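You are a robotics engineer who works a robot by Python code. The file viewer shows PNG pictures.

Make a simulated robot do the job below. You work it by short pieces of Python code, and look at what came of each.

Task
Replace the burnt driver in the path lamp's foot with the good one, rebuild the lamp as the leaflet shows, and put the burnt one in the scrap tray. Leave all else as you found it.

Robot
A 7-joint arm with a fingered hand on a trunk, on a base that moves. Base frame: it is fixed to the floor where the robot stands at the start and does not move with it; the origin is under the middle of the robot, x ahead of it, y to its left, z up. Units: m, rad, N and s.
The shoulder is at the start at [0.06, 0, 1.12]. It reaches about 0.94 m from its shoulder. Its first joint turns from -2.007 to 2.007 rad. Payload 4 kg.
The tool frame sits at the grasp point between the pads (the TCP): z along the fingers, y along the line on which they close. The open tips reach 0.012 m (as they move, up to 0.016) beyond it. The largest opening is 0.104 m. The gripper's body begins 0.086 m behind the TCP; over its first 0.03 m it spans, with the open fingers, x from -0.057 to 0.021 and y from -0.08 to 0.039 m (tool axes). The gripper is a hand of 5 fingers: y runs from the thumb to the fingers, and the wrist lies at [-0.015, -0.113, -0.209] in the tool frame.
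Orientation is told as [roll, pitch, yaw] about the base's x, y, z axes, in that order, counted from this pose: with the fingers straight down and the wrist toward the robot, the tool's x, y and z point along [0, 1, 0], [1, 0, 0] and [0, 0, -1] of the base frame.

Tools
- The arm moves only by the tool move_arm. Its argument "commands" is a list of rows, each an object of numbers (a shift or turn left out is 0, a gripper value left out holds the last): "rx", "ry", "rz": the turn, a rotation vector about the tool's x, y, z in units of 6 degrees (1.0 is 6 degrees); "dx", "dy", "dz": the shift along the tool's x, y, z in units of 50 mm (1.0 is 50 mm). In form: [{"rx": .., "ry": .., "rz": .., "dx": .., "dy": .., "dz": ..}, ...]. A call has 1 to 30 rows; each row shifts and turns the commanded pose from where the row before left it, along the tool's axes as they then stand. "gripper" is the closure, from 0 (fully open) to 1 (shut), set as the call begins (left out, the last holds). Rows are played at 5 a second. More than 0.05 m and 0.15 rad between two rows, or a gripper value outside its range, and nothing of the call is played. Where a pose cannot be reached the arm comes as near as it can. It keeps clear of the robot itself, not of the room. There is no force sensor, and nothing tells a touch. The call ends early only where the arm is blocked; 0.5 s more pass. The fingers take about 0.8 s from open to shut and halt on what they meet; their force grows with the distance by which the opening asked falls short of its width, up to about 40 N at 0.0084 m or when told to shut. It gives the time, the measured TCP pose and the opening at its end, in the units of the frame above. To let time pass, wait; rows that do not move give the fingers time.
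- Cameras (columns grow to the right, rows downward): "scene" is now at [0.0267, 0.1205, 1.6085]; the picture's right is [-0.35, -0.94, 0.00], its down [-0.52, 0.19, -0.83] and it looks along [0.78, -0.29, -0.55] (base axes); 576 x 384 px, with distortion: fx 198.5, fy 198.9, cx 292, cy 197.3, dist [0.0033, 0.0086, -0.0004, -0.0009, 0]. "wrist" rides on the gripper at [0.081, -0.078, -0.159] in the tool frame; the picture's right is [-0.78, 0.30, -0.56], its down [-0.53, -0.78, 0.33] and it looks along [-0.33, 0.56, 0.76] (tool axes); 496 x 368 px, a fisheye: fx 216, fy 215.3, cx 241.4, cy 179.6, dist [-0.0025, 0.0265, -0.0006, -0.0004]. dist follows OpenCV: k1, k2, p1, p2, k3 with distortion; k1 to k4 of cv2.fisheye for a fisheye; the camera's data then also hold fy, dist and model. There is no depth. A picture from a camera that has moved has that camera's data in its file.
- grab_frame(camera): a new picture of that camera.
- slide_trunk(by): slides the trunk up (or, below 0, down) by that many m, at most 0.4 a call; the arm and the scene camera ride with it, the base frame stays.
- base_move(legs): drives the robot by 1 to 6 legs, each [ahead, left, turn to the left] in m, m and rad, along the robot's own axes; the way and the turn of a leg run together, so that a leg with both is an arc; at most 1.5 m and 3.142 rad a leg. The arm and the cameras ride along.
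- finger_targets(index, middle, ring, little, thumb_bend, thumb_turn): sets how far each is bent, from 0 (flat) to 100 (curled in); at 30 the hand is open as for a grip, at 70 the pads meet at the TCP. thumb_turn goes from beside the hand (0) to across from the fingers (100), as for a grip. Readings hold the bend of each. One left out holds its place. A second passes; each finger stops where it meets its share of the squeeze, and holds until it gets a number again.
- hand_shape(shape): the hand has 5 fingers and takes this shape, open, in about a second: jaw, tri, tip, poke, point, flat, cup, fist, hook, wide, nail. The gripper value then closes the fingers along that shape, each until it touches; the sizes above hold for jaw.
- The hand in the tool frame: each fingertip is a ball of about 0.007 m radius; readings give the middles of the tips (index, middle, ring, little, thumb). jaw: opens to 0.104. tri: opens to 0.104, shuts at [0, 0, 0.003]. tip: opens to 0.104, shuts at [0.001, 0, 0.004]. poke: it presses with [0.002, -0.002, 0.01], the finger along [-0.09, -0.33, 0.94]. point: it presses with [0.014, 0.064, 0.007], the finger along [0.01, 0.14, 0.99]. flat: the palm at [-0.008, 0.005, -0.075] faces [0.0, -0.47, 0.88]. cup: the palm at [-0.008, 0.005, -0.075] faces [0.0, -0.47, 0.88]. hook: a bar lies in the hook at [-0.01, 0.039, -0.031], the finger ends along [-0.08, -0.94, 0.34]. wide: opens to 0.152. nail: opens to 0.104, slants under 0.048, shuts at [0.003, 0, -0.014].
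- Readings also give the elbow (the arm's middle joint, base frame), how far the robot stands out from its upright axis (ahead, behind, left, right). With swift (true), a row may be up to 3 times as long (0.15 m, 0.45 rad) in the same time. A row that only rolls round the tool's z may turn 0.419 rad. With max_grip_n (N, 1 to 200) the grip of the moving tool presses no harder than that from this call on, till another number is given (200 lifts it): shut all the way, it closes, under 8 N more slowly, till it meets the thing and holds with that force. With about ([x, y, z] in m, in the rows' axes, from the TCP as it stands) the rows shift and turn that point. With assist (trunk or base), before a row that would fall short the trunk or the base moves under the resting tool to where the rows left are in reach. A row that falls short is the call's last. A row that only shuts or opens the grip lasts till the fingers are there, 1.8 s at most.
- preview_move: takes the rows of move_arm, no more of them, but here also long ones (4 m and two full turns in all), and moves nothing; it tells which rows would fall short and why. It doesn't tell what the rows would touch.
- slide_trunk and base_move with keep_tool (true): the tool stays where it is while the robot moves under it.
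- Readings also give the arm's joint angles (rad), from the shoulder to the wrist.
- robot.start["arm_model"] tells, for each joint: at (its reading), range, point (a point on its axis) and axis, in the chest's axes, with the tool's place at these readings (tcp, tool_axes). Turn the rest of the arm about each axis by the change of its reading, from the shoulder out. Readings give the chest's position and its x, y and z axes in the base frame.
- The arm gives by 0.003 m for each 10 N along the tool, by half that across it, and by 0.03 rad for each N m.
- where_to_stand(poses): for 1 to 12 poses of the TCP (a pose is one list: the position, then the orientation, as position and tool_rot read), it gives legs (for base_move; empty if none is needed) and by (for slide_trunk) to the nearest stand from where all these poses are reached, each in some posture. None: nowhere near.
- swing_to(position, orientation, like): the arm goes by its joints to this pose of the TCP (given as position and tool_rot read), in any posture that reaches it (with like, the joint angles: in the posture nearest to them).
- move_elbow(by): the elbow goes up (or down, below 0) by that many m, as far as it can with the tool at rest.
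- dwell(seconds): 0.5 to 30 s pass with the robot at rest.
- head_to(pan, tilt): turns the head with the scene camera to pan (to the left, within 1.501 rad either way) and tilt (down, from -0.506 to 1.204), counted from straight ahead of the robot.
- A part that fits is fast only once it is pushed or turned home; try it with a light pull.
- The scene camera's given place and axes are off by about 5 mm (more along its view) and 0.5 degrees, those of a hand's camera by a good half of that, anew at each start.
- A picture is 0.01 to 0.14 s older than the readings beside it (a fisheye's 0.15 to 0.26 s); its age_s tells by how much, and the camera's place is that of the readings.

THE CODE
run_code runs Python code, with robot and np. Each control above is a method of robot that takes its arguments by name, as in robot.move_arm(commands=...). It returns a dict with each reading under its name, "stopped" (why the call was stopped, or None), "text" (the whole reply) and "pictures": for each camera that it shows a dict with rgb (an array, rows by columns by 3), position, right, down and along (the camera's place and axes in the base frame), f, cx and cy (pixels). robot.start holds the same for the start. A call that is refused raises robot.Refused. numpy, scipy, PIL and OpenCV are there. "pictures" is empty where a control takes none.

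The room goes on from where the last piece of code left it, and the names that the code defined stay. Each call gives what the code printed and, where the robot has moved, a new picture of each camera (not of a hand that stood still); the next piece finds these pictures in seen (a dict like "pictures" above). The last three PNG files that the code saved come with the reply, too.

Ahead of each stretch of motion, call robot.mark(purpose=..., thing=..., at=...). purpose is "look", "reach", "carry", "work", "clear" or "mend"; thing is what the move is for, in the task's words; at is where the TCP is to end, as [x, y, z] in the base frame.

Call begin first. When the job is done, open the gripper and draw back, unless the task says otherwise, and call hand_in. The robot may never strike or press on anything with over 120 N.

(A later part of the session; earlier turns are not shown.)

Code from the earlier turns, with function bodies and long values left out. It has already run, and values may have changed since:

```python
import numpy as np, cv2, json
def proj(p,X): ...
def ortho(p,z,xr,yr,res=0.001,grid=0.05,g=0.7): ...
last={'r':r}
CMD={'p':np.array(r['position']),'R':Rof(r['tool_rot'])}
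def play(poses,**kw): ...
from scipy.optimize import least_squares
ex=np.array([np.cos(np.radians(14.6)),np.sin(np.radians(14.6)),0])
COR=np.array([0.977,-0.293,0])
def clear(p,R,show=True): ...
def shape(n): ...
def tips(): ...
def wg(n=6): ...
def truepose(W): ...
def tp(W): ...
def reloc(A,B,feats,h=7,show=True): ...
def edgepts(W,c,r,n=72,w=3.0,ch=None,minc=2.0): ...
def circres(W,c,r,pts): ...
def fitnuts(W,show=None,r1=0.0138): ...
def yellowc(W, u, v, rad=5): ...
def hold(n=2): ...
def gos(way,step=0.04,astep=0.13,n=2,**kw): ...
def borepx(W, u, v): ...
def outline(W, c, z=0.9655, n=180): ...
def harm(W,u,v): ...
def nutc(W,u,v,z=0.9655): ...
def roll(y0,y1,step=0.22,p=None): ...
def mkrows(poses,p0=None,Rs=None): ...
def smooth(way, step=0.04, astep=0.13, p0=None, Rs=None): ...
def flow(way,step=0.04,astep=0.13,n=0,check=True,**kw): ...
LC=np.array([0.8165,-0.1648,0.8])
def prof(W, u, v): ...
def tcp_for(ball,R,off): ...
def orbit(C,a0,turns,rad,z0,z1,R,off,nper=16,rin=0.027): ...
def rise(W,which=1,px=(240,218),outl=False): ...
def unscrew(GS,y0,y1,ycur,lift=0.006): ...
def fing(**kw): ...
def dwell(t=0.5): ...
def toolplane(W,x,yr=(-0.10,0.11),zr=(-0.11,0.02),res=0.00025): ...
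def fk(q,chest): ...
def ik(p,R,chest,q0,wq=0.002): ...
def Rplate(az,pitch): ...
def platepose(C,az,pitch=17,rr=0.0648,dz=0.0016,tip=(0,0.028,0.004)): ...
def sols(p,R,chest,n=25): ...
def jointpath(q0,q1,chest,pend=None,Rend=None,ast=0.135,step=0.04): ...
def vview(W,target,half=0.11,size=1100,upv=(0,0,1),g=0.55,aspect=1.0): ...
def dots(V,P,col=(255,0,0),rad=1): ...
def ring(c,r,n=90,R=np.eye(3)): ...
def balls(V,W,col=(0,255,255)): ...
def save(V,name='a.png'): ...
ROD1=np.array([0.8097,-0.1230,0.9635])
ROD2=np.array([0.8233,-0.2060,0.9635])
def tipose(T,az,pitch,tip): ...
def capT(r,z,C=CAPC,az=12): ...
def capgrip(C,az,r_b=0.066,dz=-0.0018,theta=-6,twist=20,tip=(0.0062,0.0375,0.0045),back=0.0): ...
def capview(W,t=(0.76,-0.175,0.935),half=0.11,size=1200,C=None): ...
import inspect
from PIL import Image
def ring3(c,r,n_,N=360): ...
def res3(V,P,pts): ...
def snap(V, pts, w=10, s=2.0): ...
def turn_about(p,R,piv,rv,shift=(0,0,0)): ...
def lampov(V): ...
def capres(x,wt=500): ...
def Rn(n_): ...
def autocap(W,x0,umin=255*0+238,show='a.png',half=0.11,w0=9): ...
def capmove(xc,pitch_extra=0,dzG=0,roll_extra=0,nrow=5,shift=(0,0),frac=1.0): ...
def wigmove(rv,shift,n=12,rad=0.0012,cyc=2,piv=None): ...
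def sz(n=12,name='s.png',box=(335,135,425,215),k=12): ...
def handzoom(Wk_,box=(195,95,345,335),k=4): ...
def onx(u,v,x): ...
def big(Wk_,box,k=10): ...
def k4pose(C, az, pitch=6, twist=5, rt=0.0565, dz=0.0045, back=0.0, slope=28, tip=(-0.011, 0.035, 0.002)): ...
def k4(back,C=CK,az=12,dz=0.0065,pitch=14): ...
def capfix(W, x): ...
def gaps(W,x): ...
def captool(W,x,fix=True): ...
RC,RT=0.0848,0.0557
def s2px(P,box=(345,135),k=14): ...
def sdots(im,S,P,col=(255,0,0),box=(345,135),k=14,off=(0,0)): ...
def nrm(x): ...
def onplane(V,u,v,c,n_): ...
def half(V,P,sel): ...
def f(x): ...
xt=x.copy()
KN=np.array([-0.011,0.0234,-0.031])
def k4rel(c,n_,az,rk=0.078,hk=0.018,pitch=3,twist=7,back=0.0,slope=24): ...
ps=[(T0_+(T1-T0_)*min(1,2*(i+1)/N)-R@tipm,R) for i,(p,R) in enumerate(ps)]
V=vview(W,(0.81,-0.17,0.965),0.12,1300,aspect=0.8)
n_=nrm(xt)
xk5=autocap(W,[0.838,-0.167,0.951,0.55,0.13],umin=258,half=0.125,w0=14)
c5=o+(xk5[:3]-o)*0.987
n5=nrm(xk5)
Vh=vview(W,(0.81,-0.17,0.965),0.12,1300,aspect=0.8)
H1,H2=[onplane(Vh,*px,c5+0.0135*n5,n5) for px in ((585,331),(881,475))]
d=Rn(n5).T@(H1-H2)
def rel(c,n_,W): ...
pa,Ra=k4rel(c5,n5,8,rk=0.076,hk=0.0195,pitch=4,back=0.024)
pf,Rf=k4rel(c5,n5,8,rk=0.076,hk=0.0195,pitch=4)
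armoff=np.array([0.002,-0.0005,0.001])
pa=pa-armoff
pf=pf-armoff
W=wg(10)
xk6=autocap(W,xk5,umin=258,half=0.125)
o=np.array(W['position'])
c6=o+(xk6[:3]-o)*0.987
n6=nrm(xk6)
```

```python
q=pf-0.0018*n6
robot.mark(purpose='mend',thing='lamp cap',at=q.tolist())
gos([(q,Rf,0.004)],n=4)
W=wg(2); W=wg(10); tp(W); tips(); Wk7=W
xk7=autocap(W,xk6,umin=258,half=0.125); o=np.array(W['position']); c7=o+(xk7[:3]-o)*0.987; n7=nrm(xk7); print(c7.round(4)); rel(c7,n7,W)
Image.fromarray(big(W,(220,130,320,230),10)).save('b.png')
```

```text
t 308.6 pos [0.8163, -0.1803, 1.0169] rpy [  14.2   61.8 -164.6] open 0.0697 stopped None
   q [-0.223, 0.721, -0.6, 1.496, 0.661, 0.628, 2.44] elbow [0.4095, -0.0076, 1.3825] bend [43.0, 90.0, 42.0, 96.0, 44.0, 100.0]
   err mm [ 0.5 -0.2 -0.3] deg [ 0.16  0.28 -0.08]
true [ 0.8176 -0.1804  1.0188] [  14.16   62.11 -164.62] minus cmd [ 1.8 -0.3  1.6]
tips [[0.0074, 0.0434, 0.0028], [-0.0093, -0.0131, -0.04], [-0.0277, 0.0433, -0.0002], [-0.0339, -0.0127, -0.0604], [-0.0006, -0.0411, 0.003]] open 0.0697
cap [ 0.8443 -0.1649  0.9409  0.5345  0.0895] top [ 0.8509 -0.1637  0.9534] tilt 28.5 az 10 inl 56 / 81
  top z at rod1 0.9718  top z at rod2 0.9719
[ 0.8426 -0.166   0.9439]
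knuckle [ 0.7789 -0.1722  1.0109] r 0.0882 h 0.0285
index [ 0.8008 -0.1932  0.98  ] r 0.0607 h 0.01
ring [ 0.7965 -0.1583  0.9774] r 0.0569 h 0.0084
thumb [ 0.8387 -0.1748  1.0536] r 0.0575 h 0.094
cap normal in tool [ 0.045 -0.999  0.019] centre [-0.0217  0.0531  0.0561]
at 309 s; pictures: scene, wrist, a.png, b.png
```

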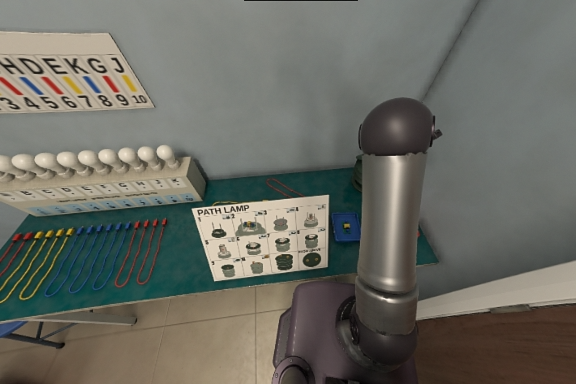

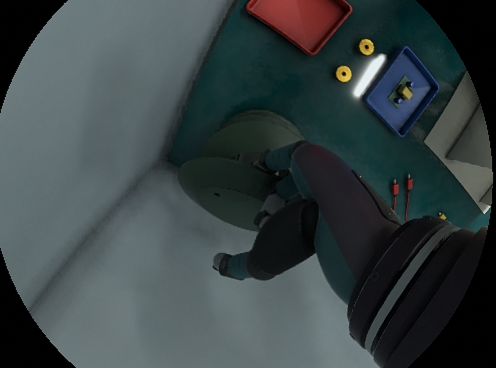

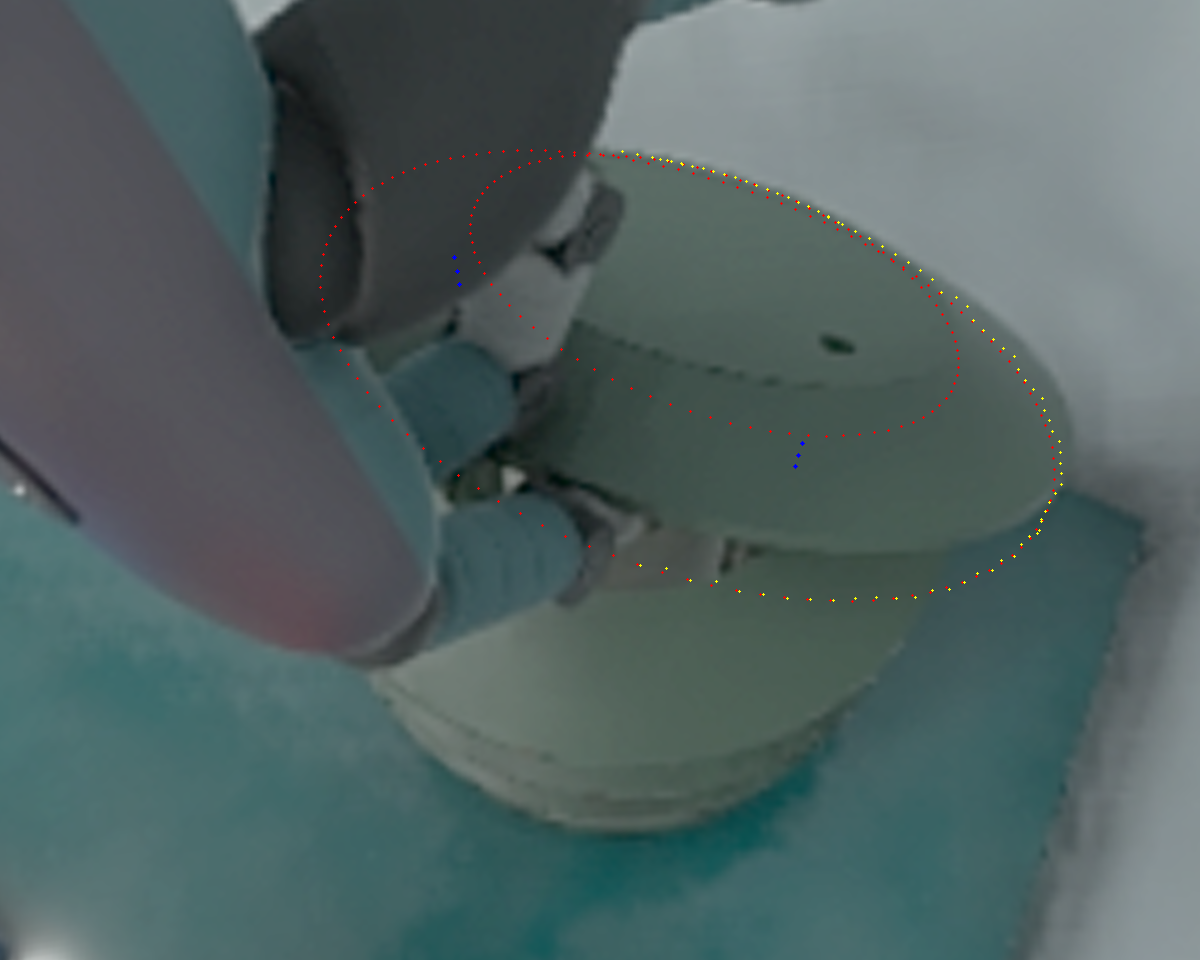

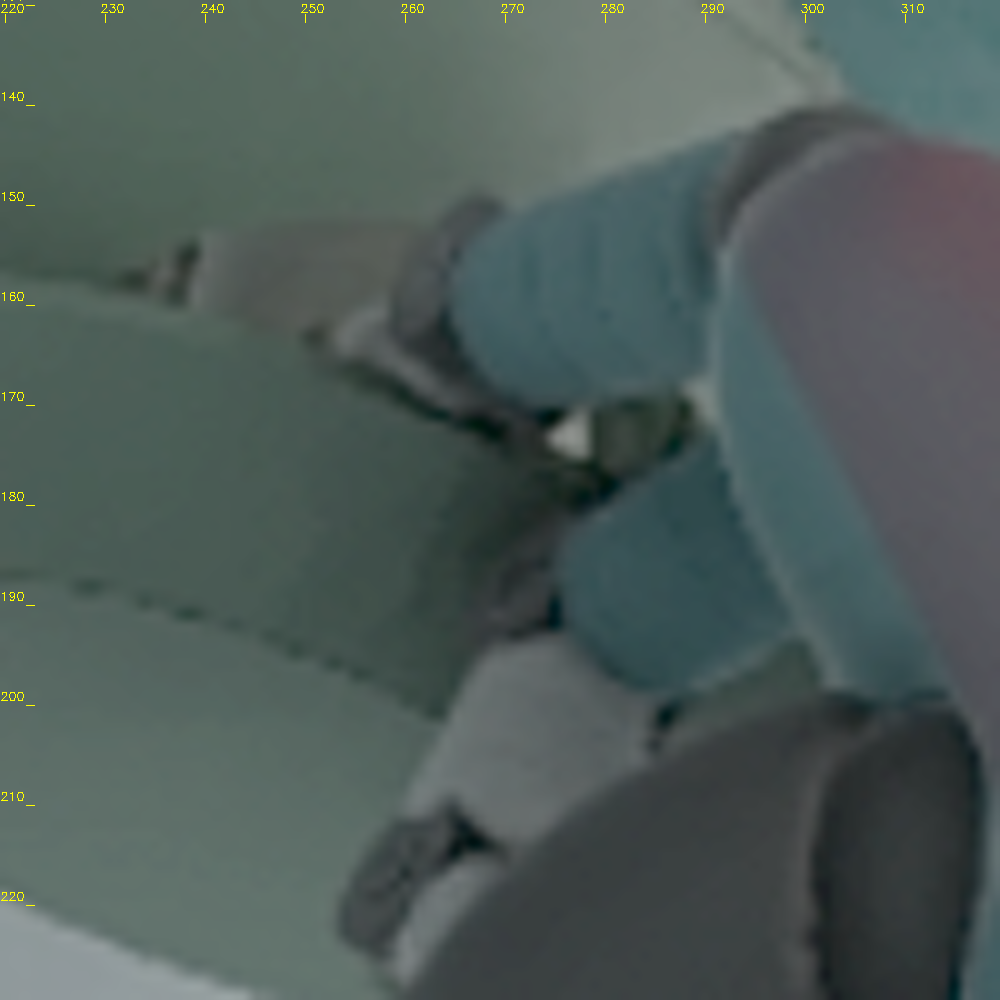

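```python
def mancap(V,rim,top,x0,ends=None):
    def f(x):
        n_=nrm(x); return np.r_[res3(V,ring3(x[:3],0.086,n_),rim),res3(V,ring3(x[:3]+0.0142*n_,0.0565,n_),top)]
    return least_squares(f,x0,x_scale=[.001,.001,.001,.01,.01]).x
Vp=vview(W,xk6[:3]+np.array([-0.04,-0.01,0]),0.125,1200,aspect=0.8)
x0=mancap(Vp,[(620,503),(700,532),(780,549),(860,553),(950,545),(1020,518),(1060,480),(1073,435)],[(580,322),(650,350),(720,373),(800,385),(870,385),(620,152),(720,172),(820,213),(900,265)],[0.838,-0.166,0.955,0.65,0.15])
xk7=autocap(W,x0,umin=258,half=0.125,w0=6); o=np.array(W['position']); c7=o+(xk7[:3]-o)*0.987; n7=nrm(xk7); print(c7.round(4)); rel(c7,n7,W)
print('hole2',onplane(Vp,837,345,c7+0.0135*n7,n7).round(4))
print(onx(273,186.5,-0.0025))
```

```text
cap [ 0.8415 -0.164   0.9509  0.6136  0.1844] top [ 0.8488 -0.1618  0.9628] tilt 32.6 az 17 inl 75 / 90
  top z at rod1 0.9797  top z at rod2 0.9866
[ 0.8399 -0.1651  0.9537]
knuckle [ 0.7789 -0.1722  1.0109] r 0.0825 h 0.0155
index [ 0.8008 -0.1932  0.98  ] r 0.0547 h -0.0024
ring [ 0.7965 -0.1583  0.9774] r 0.0499 h -0.0014
thumb [ 0.8387 -0.1748  1.0536] r 0.0578 h 0.0821
cap normal in tool [-0.033 -0.996  0.077] centre [-0.0216  0.0456  0.0492]
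hole2 [ 0.8386 -0.2004  0.977 ]
[-0.0025  0.0242 -0.035 ]
at 309 s; pictures: a.png
```

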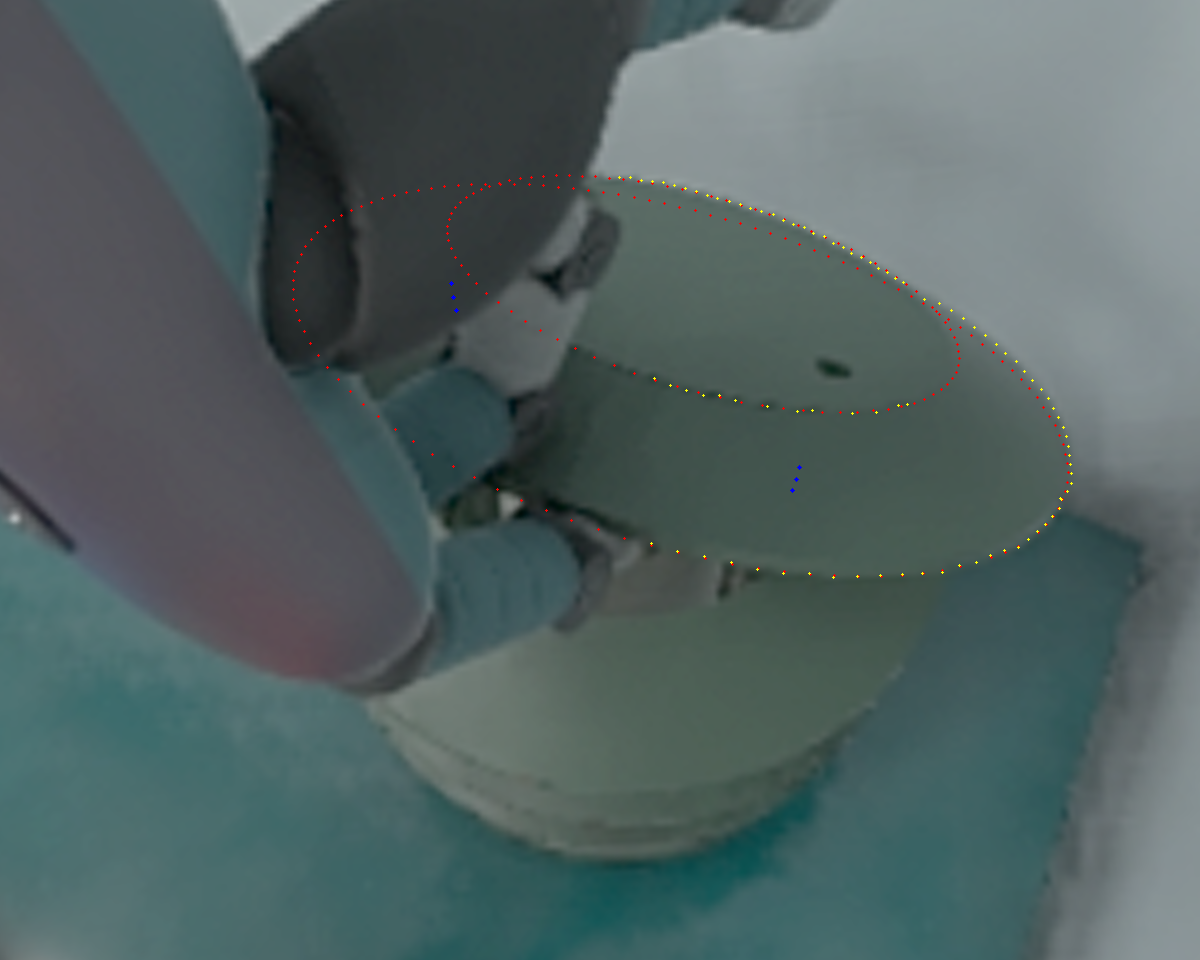

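```python
robot.mark(purpose='mend',thing='lamp cap',at=CMD['p'].tolist())
r=robot.move_arm(commands=[dict(dx=0.0)],max_grip_n=24); last['r']=r
fing(thumb_bend=86); dwell(0.8)
W=wg(2); W=wg(8); Wk8=W
xk8=autocap(W,xk7,umin=232,half=0.125,w0=8); o=np.array(W['position']); c8=o+(xk8[:3]-o)*0.987; n8=nrm(xk8); print(c8.round(4)); rel(c8,n8,W)
Image.fromarray(big(W,(220,130,320,230),10)).save('b.png')
```

```text
bend [42.0, 91.0, 42.0, 96.0, 83.0, 100.0] open 0.0147 
  tips [[0.006, 0.0432, 0.0047], [-0.0078, -0.0154, -0.0401], [-0.0277, 0.0433, -0.0002], [-0.0339, -0.0127, -0.0604], [0.0073, 0.0171, -0.0114]] 
  span [0.0307 0.0459 0.0451 0.0706]
bend [42.0, 91.0, 42.0, 96.0, 88.0, 99.0] open 0.0141 
  tips [[0.006, 0.0427, 0.0048], [-0.0091, -0.014, -0.0412], [-0.0277, 0.0433, -0.0002], [-0.0339, -0.0127, -0.0604], [0.0069, 0.0201, -0.0123]] 
  span [0.0284 0.0475 0.0434 0.0711]
cap [ 0.8406 -0.1644  0.9518  0.5815  0.2114] top [ 0.8476 -0.1618  0.9639] tilt 31.7 az 20 inl 56 / 64
  top z at rod1 0.9777  top z at rod2 0.9874
[ 0.839  -0.1655  0.9546]
knuckle [ 0.7788 -0.1721  1.0109] r 0.0809 h 0.0169
index [ 0.8028 -0.1917  0.9795] r 0.0511 h -0.0014
ring [ 0.7964 -0.1583  0.9774] r 0.0488 h -0.0004
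thumb [ 0.7978 -0.1896  1.0074] r 0.0682 h 0.0201
cap normal in tool [-0.056 -0.997  0.053] centre [-0.0211  0.0451  0.0481]
at 313 s; pictures: scene, wrist, a.png, b.png
```

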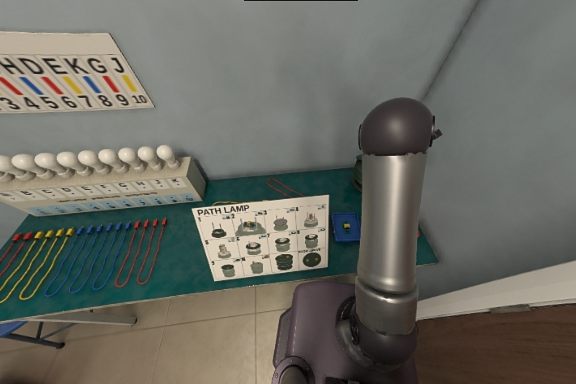

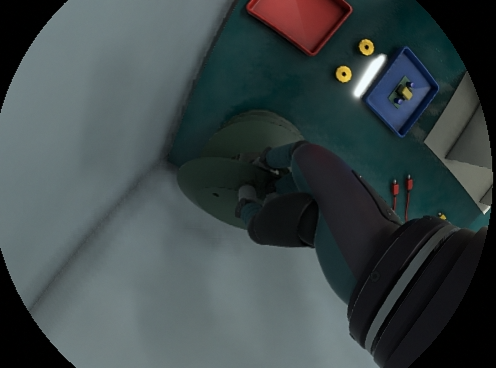

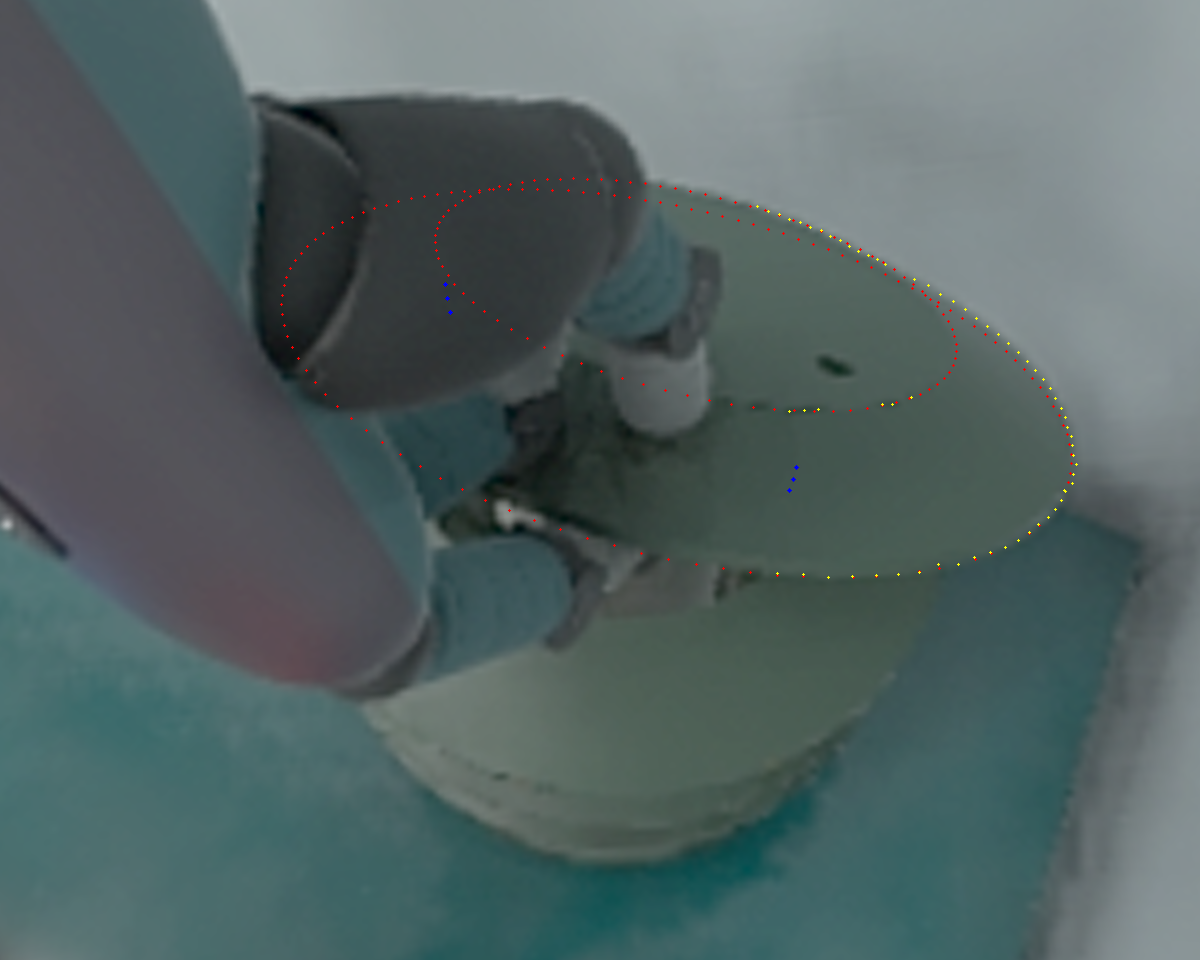

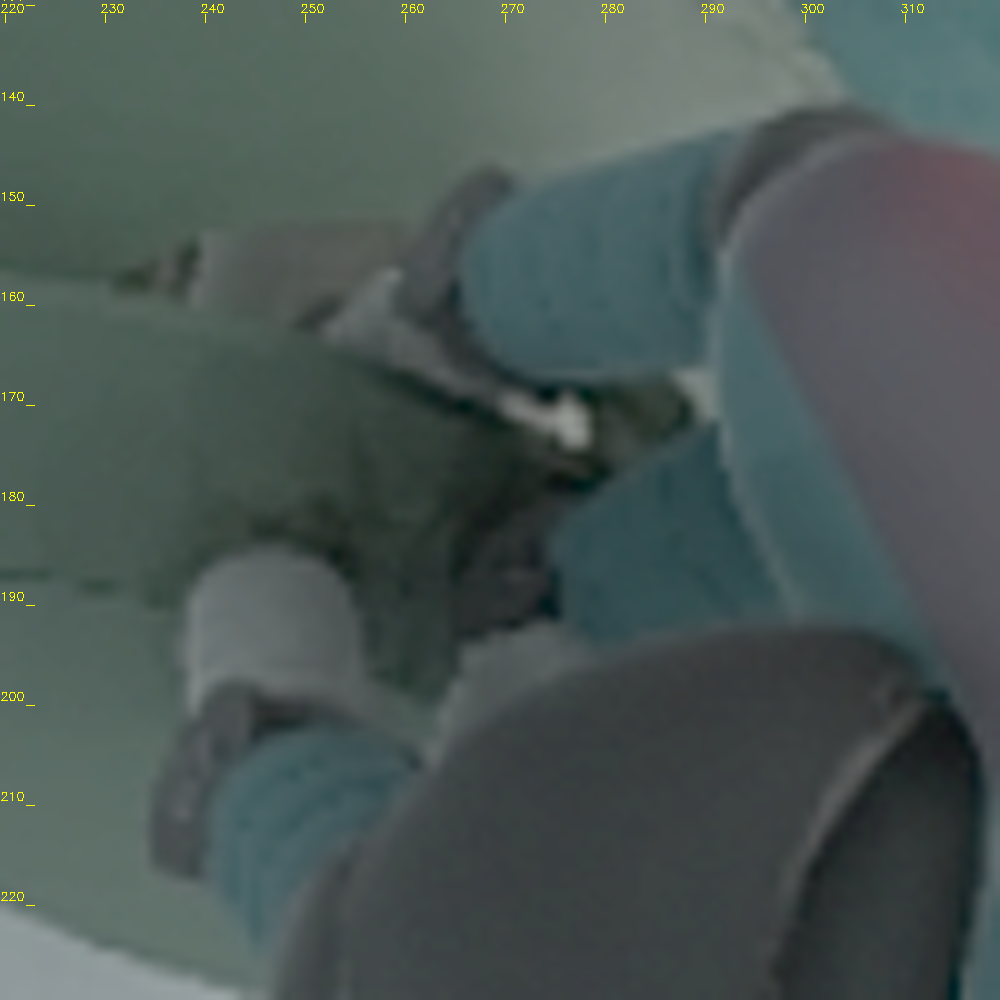

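```python
fing(index=47,ring=47,thumb_bend=90); dwell(1.0)
W=wg(2); W=wg(8); Wk9=W
xk9=autocap(W,xk8,umin=232,half=0.125,w0=16); o=np.array(W['position']); c9=o+(xk9[:3]-o)*0.987; n9=nrm(xk9); print(c9.round(4)); rel(c9,n9,W)
Image.fromarray(big(W,(220,130,320,230),10)).save('b.png')
```

```text
bend [44.0, 91.0, 46.0, 96.0, 93.0, 99.0] open 0.013 
  tips [[0.0062, 0.04, 0.0036], [-0.0104, -0.012, -0.0426], [-0.0275, 0.0387, 0.0003], [-0.0339, -0.0127, -0.0604], [0.0077, 0.0258, -0.0202]] 
  span [0.0278 0.0475 0.0427 0.0695]
bend [45.0, 91.0, 47.0, 96.0, 93.0, 95.0] open 0.0146 
  tips [[0.0062, 0.04, 0.0036], [-0.0098, -0.0129, -0.0413], [-0.0262, 0.0381, 0.0003], [-0.0339, -0.0127, -0.0604], [0.0086, 0.0273, -0.0219]] 
  span [0.0286 0.0483 0.0427 0.0699]
cap [ 0.8438 -0.1605  0.9489  0.6455  0.1808] top [ 0.8514 -0.1584  0.9607] tilt 33.8 az 16 inl 52 / 63
  top z at rod1 0.9813  top z at rod2 0.9875
[ 0.8422 -0.1617  0.9518]
knuckle [ 0.7792 -0.1719  1.0106] r 0.0857 h 0.0136
index [ 0.8034 -0.1913  0.9823] r 0.0575 h 0.0001
ring [ 0.7997 -0.1589  0.9817] r 0.052 h 0.0025
thumb [ 0.7865 -0.1919  1.0053] r 0.0823 h 0.0101
cap normal in tool [-0.027 -0.995  0.1  ] centre [-0.0248  0.0457  0.0517]
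at 315 s; pictures: scene, wrist, a.png, b.png
```

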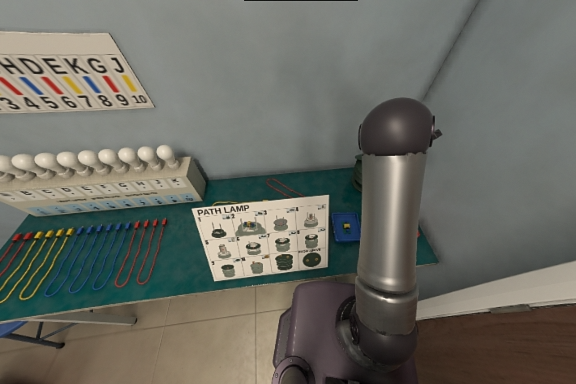

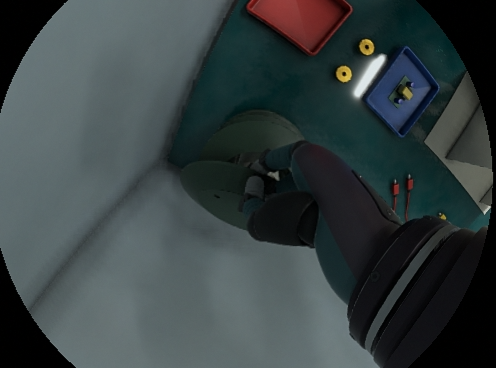

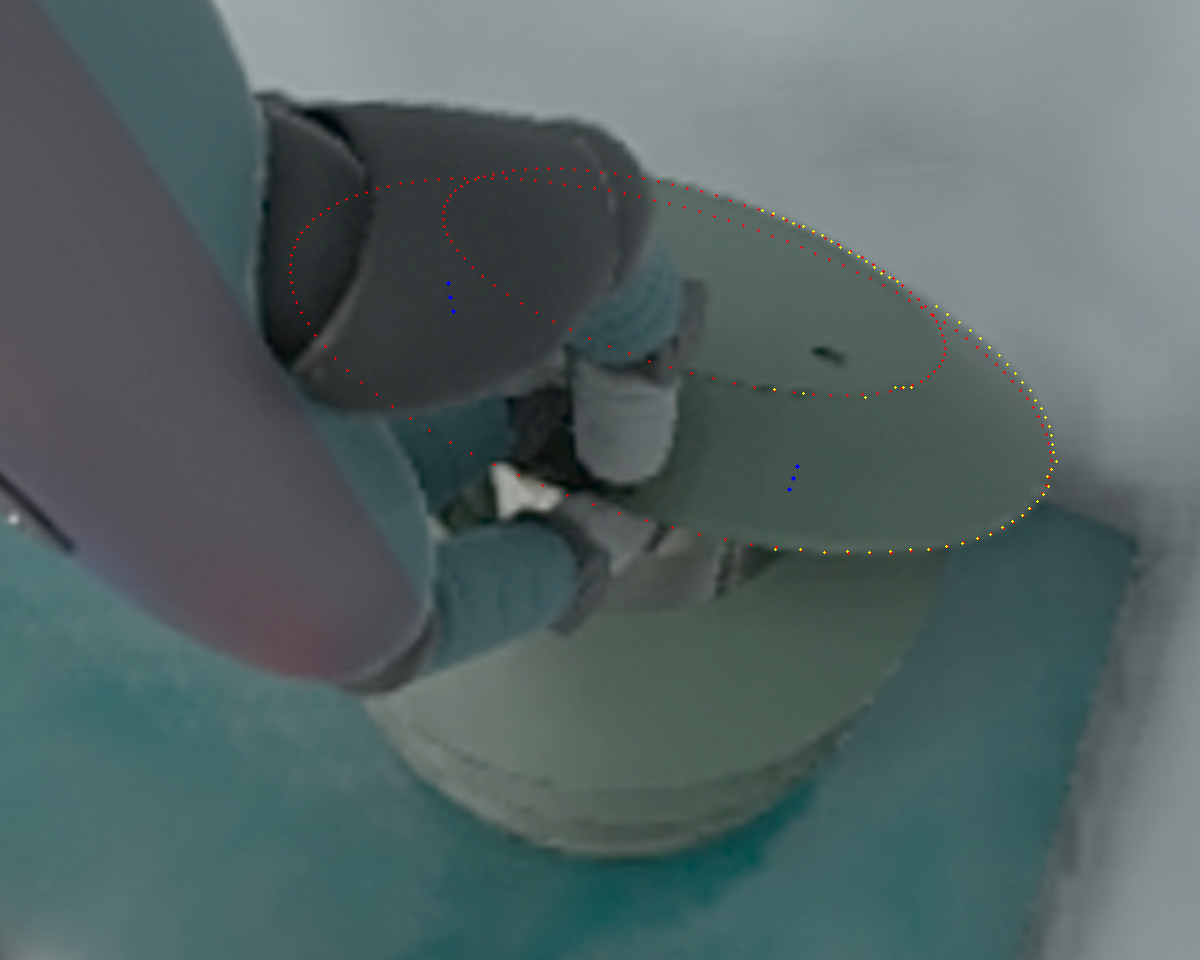

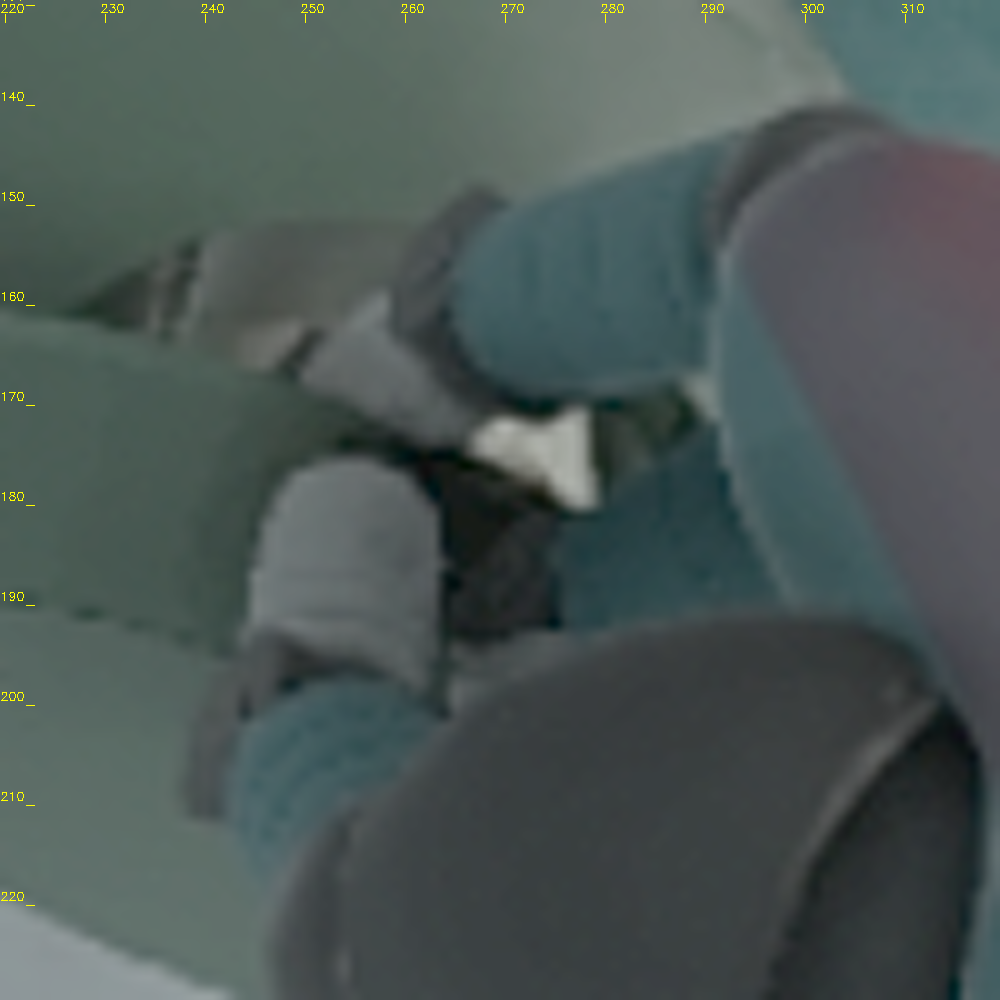

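```python
fing(thumb_bend=84,thumb_turn=100,middle=99); dwell(0.8)
W=wg(2); W=wg(8); Wk10=W
xk10=autocap(W,xk9,umin=232,half=0.125,w0=16); o=np.array(W['position']); c10=o+(xk10[:3]-o)*0.987; n10=nrm(xk10); print(c10.round(4)); rel(c10,n10,W)
Image.fromarray(big(W,(220,130,320,230),10)).save('b.png')
```

```text
bend [45.0, 96.0, 47.0, 96.0, 82.0, 100.0] open 0.012 
  tips [[0.0055, 0.0388, 0.0037], [-0.0111, -0.0126, -0.0516], [-0.0282, 0.0366, 0.0006], [-0.0339, -0.0127, -0.0604], [0.0036, 0.015, -0.0089]] 
  span [0.027  0.0529 0.0396 0.0695]
bend [45.0, 96.0, 47.0, 96.0, 81.0, 100.0] open 0.0119 
  tips [[0.0055, 0.0388, 0.0037], [-0.0111, -0.0126, -0.0516], [-0.0282, 0.0366, 0.0006], [-0.0339, -0.0127, -0.0604], [0.0051, 0.017, -0.0104]] 
  span [0.026  0.0533 0.0402 0.07  ]
cap [ 0.8408 -0.16    0.9516  0.6663  0.1808] top [ 0.8486 -0.1579  0.9633] tilt 34.6 az 15 inl 30 / 62
  top z at rod1 0.9829  top z at rod2 0.9888
[ 0.8392 -0.1612  0.9544]
knuckle [ 0.7789 -0.172   1.0108] r 0.0824 h 0.0117
index [ 0.8037 -0.1906  0.9833] r 0.0545 h -0.0001
ring [ 0.8003 -0.1569  0.9828] r 0.0483 h 0.0026
thumb [ 0.8009 -0.1874  1.0089] r 0.0687 h 0.02
cap normal in tool [-0.026 -0.993  0.114] centre [-0.0253  0.0446  0.0482]
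at 317 s; pictures: scene, wrist, a.png, b.png
```

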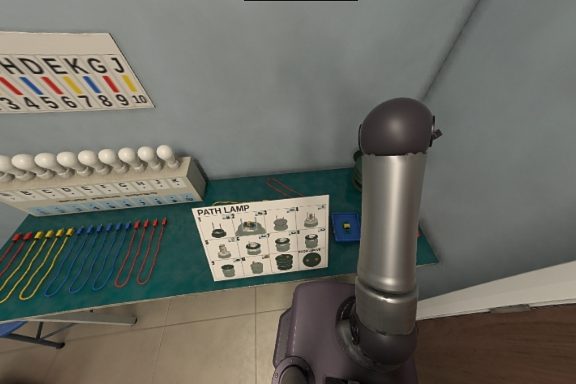

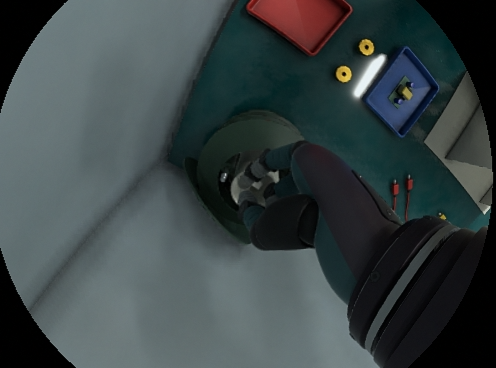

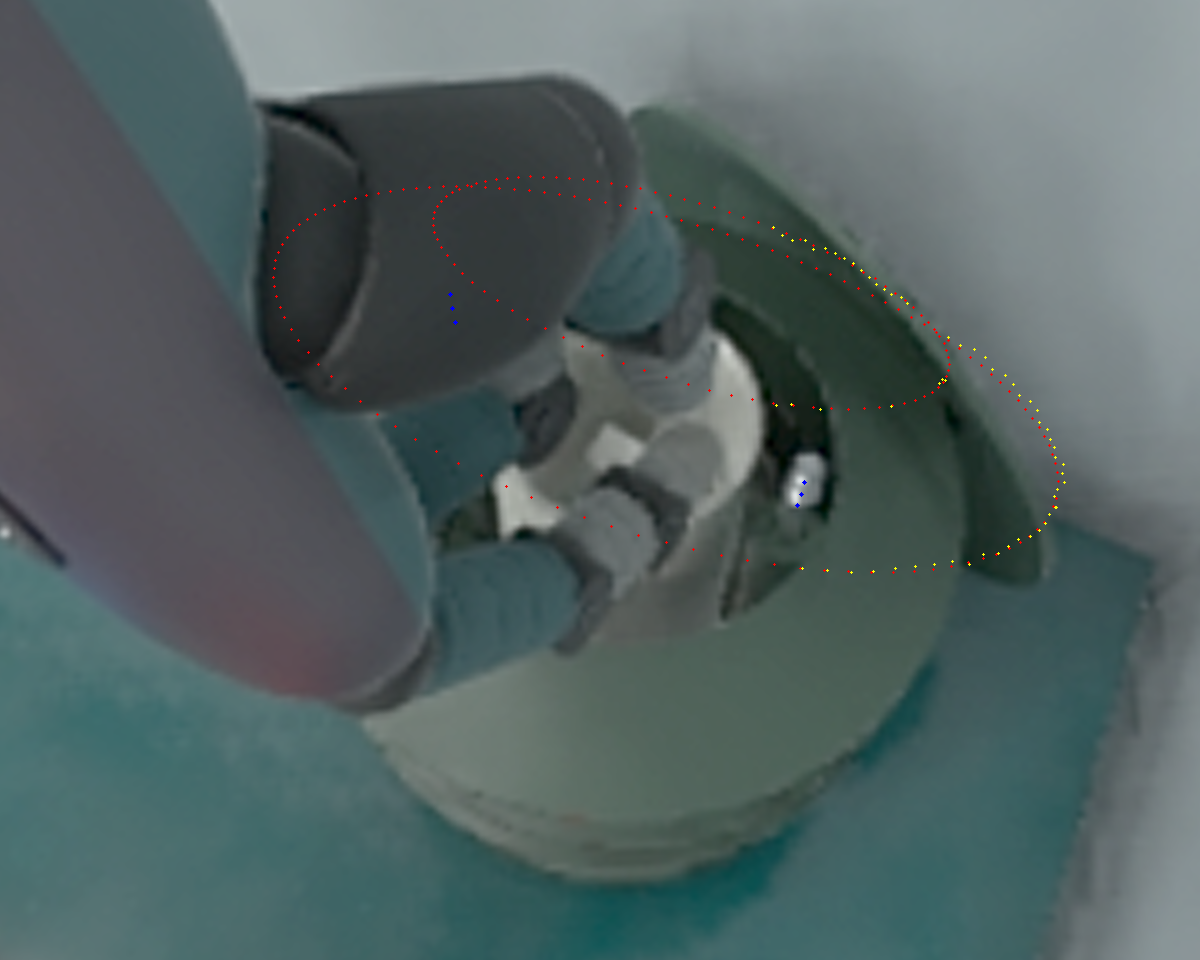

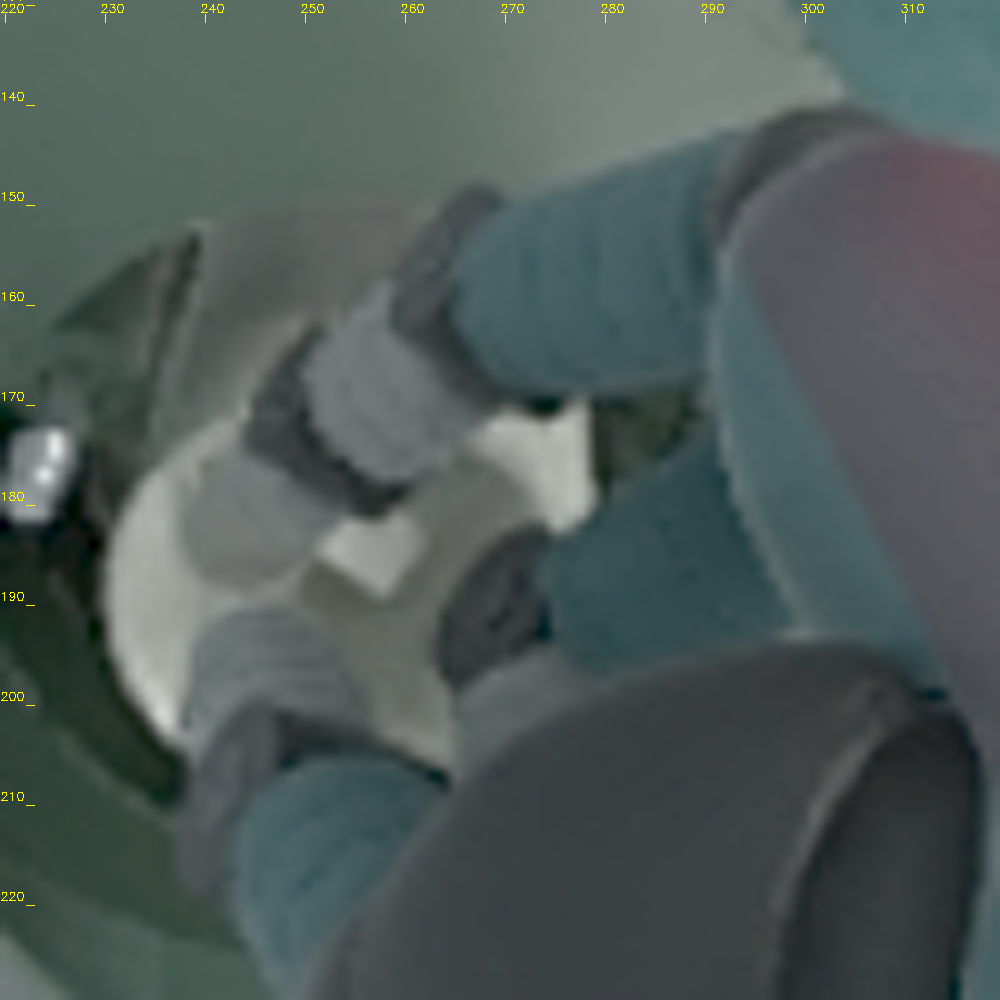

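```python
Rv=Rplate(10,-60); pv=np.array([0.80,-0.165,1.05])
way=[(CMD['p']+[-0.012,0.003,0.02],Rplate(7,-36)),(pv,Rv)]
clear(pv,Rv)
robot.mark(purpose='mend',thing='lamp cap',at=pv.tolist())
flow(way,n=0)
shape('jaw'); r=robot.move_arm(commands=[dict(dx=0.0)]*2,gripper=0.35); last['r']=r
W=wg(2); W=wg(12); Wm0=W; tp(W)
V=vview(W,(0.85,-0.16,0.9),0.16,1300,aspect=0.85,upv=(1,0.26,0.0)); save(V,'a.png'); S=sz(k=10)
```

```text
clear back 0.074 (3) right 0.054 (6) table 0.206
t 318.4 pos [0.7999, -0.1643, 1.0494] rpy [ 1.000e-01  3.000e+01 -1.701e+02] open 0.0126 stopped None
   q [-0.11, 0.941, -0.637, 0.853, 0.443, 1.571, 2.618] elbow [0.4632, -0.0302, 1.3238] bend [45.0, 96.0, 47.0, 96.0, 81.0, 100.0]
   err mm [-0.1  0.7 -0.6] deg [-0.04 -0.03 -0.14]
jaw 0.0941 [31.0, 36.0, 31.0, 40.0, 34.0, 98.0] [[0.0055, 0.0559, 0.0033], [-0.0108, 0.0513, 0.0041], [-0.0277, 0.058, 0.0016], [-0.0429, 0.0486, -0.0154], [-0.0002, -0.0577, 0.0016]]
true [ 0.8026 -0.1646  1.0501] [ 3.0000e-02  3.0100e+01 -1.7043e+02] minus cmd [2.6 0.4 0.1]
at 321 s; pictures: scene, wrist, a.png, s.png
```

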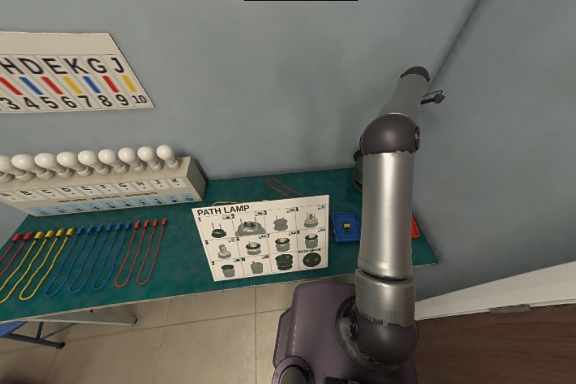

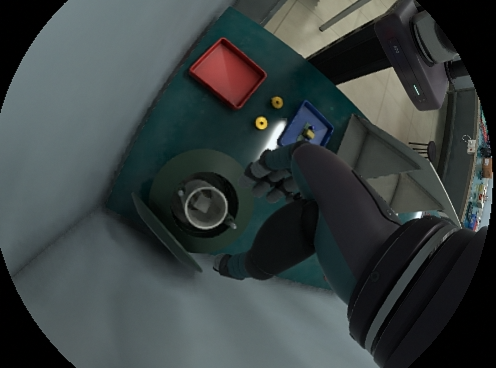

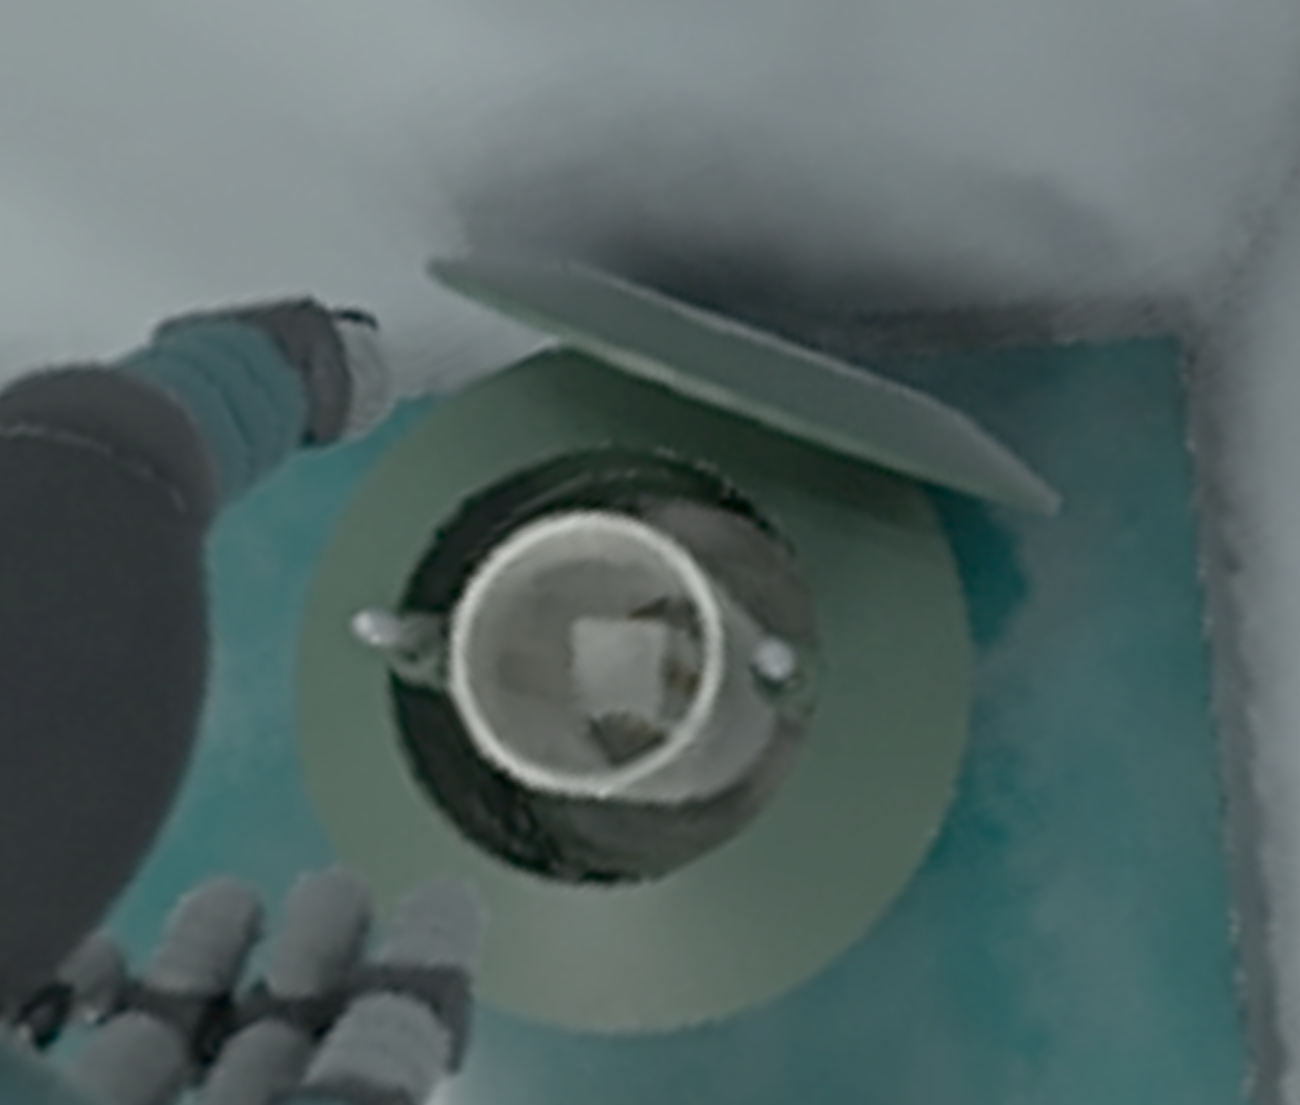

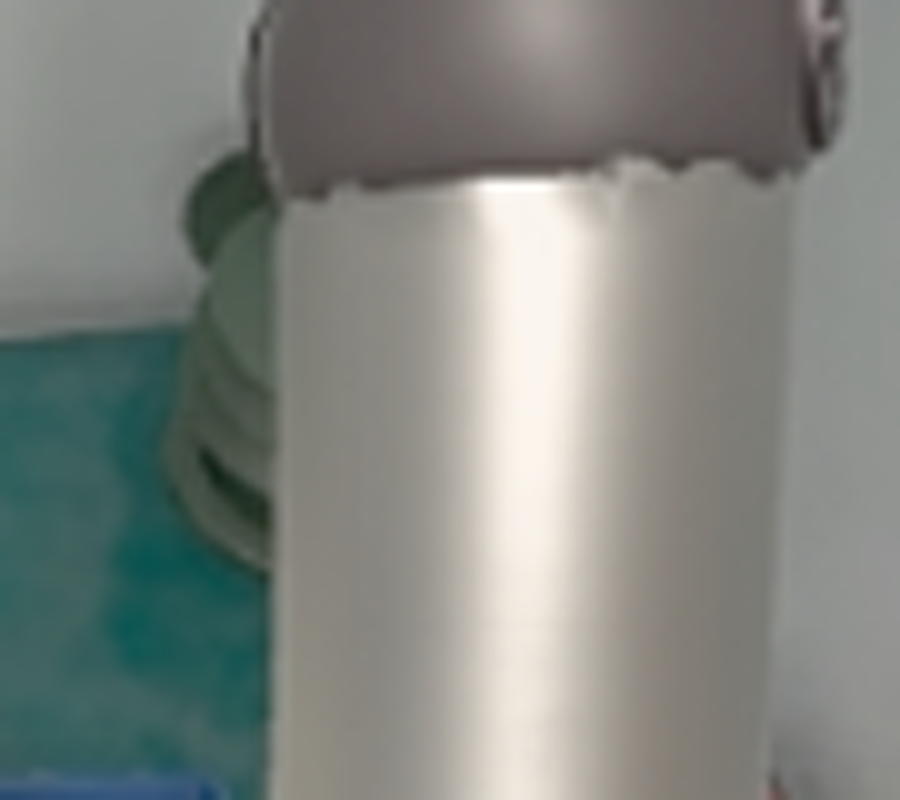

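```python
Va=vview(Wm0,(0.85,-0.16,0.9),0.16,1300,aspect=0.85,upv=(1,0.26,0.0)); Vb=vview(Wk10,xk9[:3]+np.array([-0.04,-0.01,0]),0.125,1200,aspect=0.8)
def nae(a,e): return np.array([np.cos(a)*np.cos(e),np.sin(a)*np.cos(e),np.sin(e)])
ra=np.array([(560,338),(700,398),(850,455),(1000,508)],float); ta=np.array([(620,275),(700,305),(850,365),(920,395)],float)
rb=np.array([(645,106),(700,125),(800,205),(900,310),(980,420),(1035,510),(1048,560),(1025,586)],float)
def near_res(V,P,pts):
    uv=proj(V,P); return np.min(np.linalg.norm(pts[:,None]-uv[None],axis=2),1)
def f(x):
    n_=nae(x[3],x[4]); A=ring3(x[:3],RC,n_,1440); A2=ring3(x[:3]+0.003*n_,RC,n_,1440); B_=ring3(x[:3]+0.014*n_,RT,n_,1440)
    up_=lambda P:P[P[:,2]>P[:,2].mean()]
    ua=proj(Va,ring3(x[:3]+0.0015*n_,RC,n_,1440))
    return np.r_[near_res(Va,up_(A),ra),near_res(Va,up_(B_),ta),ua[:,0].min()-428,ua[:,0].max()-1060,near_res(Vb,A2,rb),(A[:,2].min()-0.80)*2000]
for x0 in ([0.895,-0.16,0.884,-0.1,0.15],[0.90,-0.165,0.884,-0.15,0.2]):
    so=least_squares(f,x0,x_scale=[.001,.001,.001,.01,.01]); print(so.x.round(4),np.degrees(so.x[3:]).round(1),so.fun.round(1))
cs,ns=so.x[:3],nae(*so.x[3:]); A=ring3(cs,RC,ns,360); B_=ring3(cs+0.014*ns,RT,ns,360)
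print('top',A[A[:,2].argmax()].round(4),'bottom',A[A[:,2].argmin()].round(4),'wall gap rim',((COR-A)@ex).min().round(4),'top disc',((COR-B_)@ex).min().round(4),'at top rim',((COR-A[A[:,2].argmax()])@ex).round(4))
for V_ in (Va,Vb): dots(V_,A[::3]); dots(V_,B_[::4]); dots(V_,ring([LC[0],LC[1],0.9185],0.08),(255,255,0)); dots(V_,ring([LC[0],LC[1],0.942],0.049),(255,0,255)); dots(V_,ring([LC[0],LC[1],0.951],0.029),(0,255,0)); dots(V_,[[Rr[0],Rr[1],z] for z in (0.94,0.955,0.965) for Rr in (ROD1,ROD2)],(0,0,255),2)
save(Va,'a.png'); save(Vb,'b.png')
Image.fromarray(ortho(Wm0,0.81,(0.33,0.75),(-0.42,0.08),0.0005)).save('c.png')
```

```text
[ 0.9036 -0.1681  0.8816 -0.2215  0.3186] [-12.7  18.3] [ 0.9  0.4  0.6  5.6  3.6  7.9  7.   1.8  8.4 -6.4  5.7  4.1  3.5  1.2
  3.   0.9  1.   7.9  2.1]
[ 0.9036 -0.1681  0.8816 -0.2215  0.3186] [-12.7  18.3] [ 0.9  0.4  0.6  5.6  3.6  7.9  7.   1.8  8.4 -6.4  5.7  4.1  3.5  1.2
  3.   0.9  1.   7.9  2.1]
top [ 0.8778 -0.1618  0.9621] bottom [ 0.9294 -0.1743  0.8011] wall gap rim -0.0059 top disc -0.0021 at top rim 0.063
at 321 s; pictures: a.png, b.png, c.png
```

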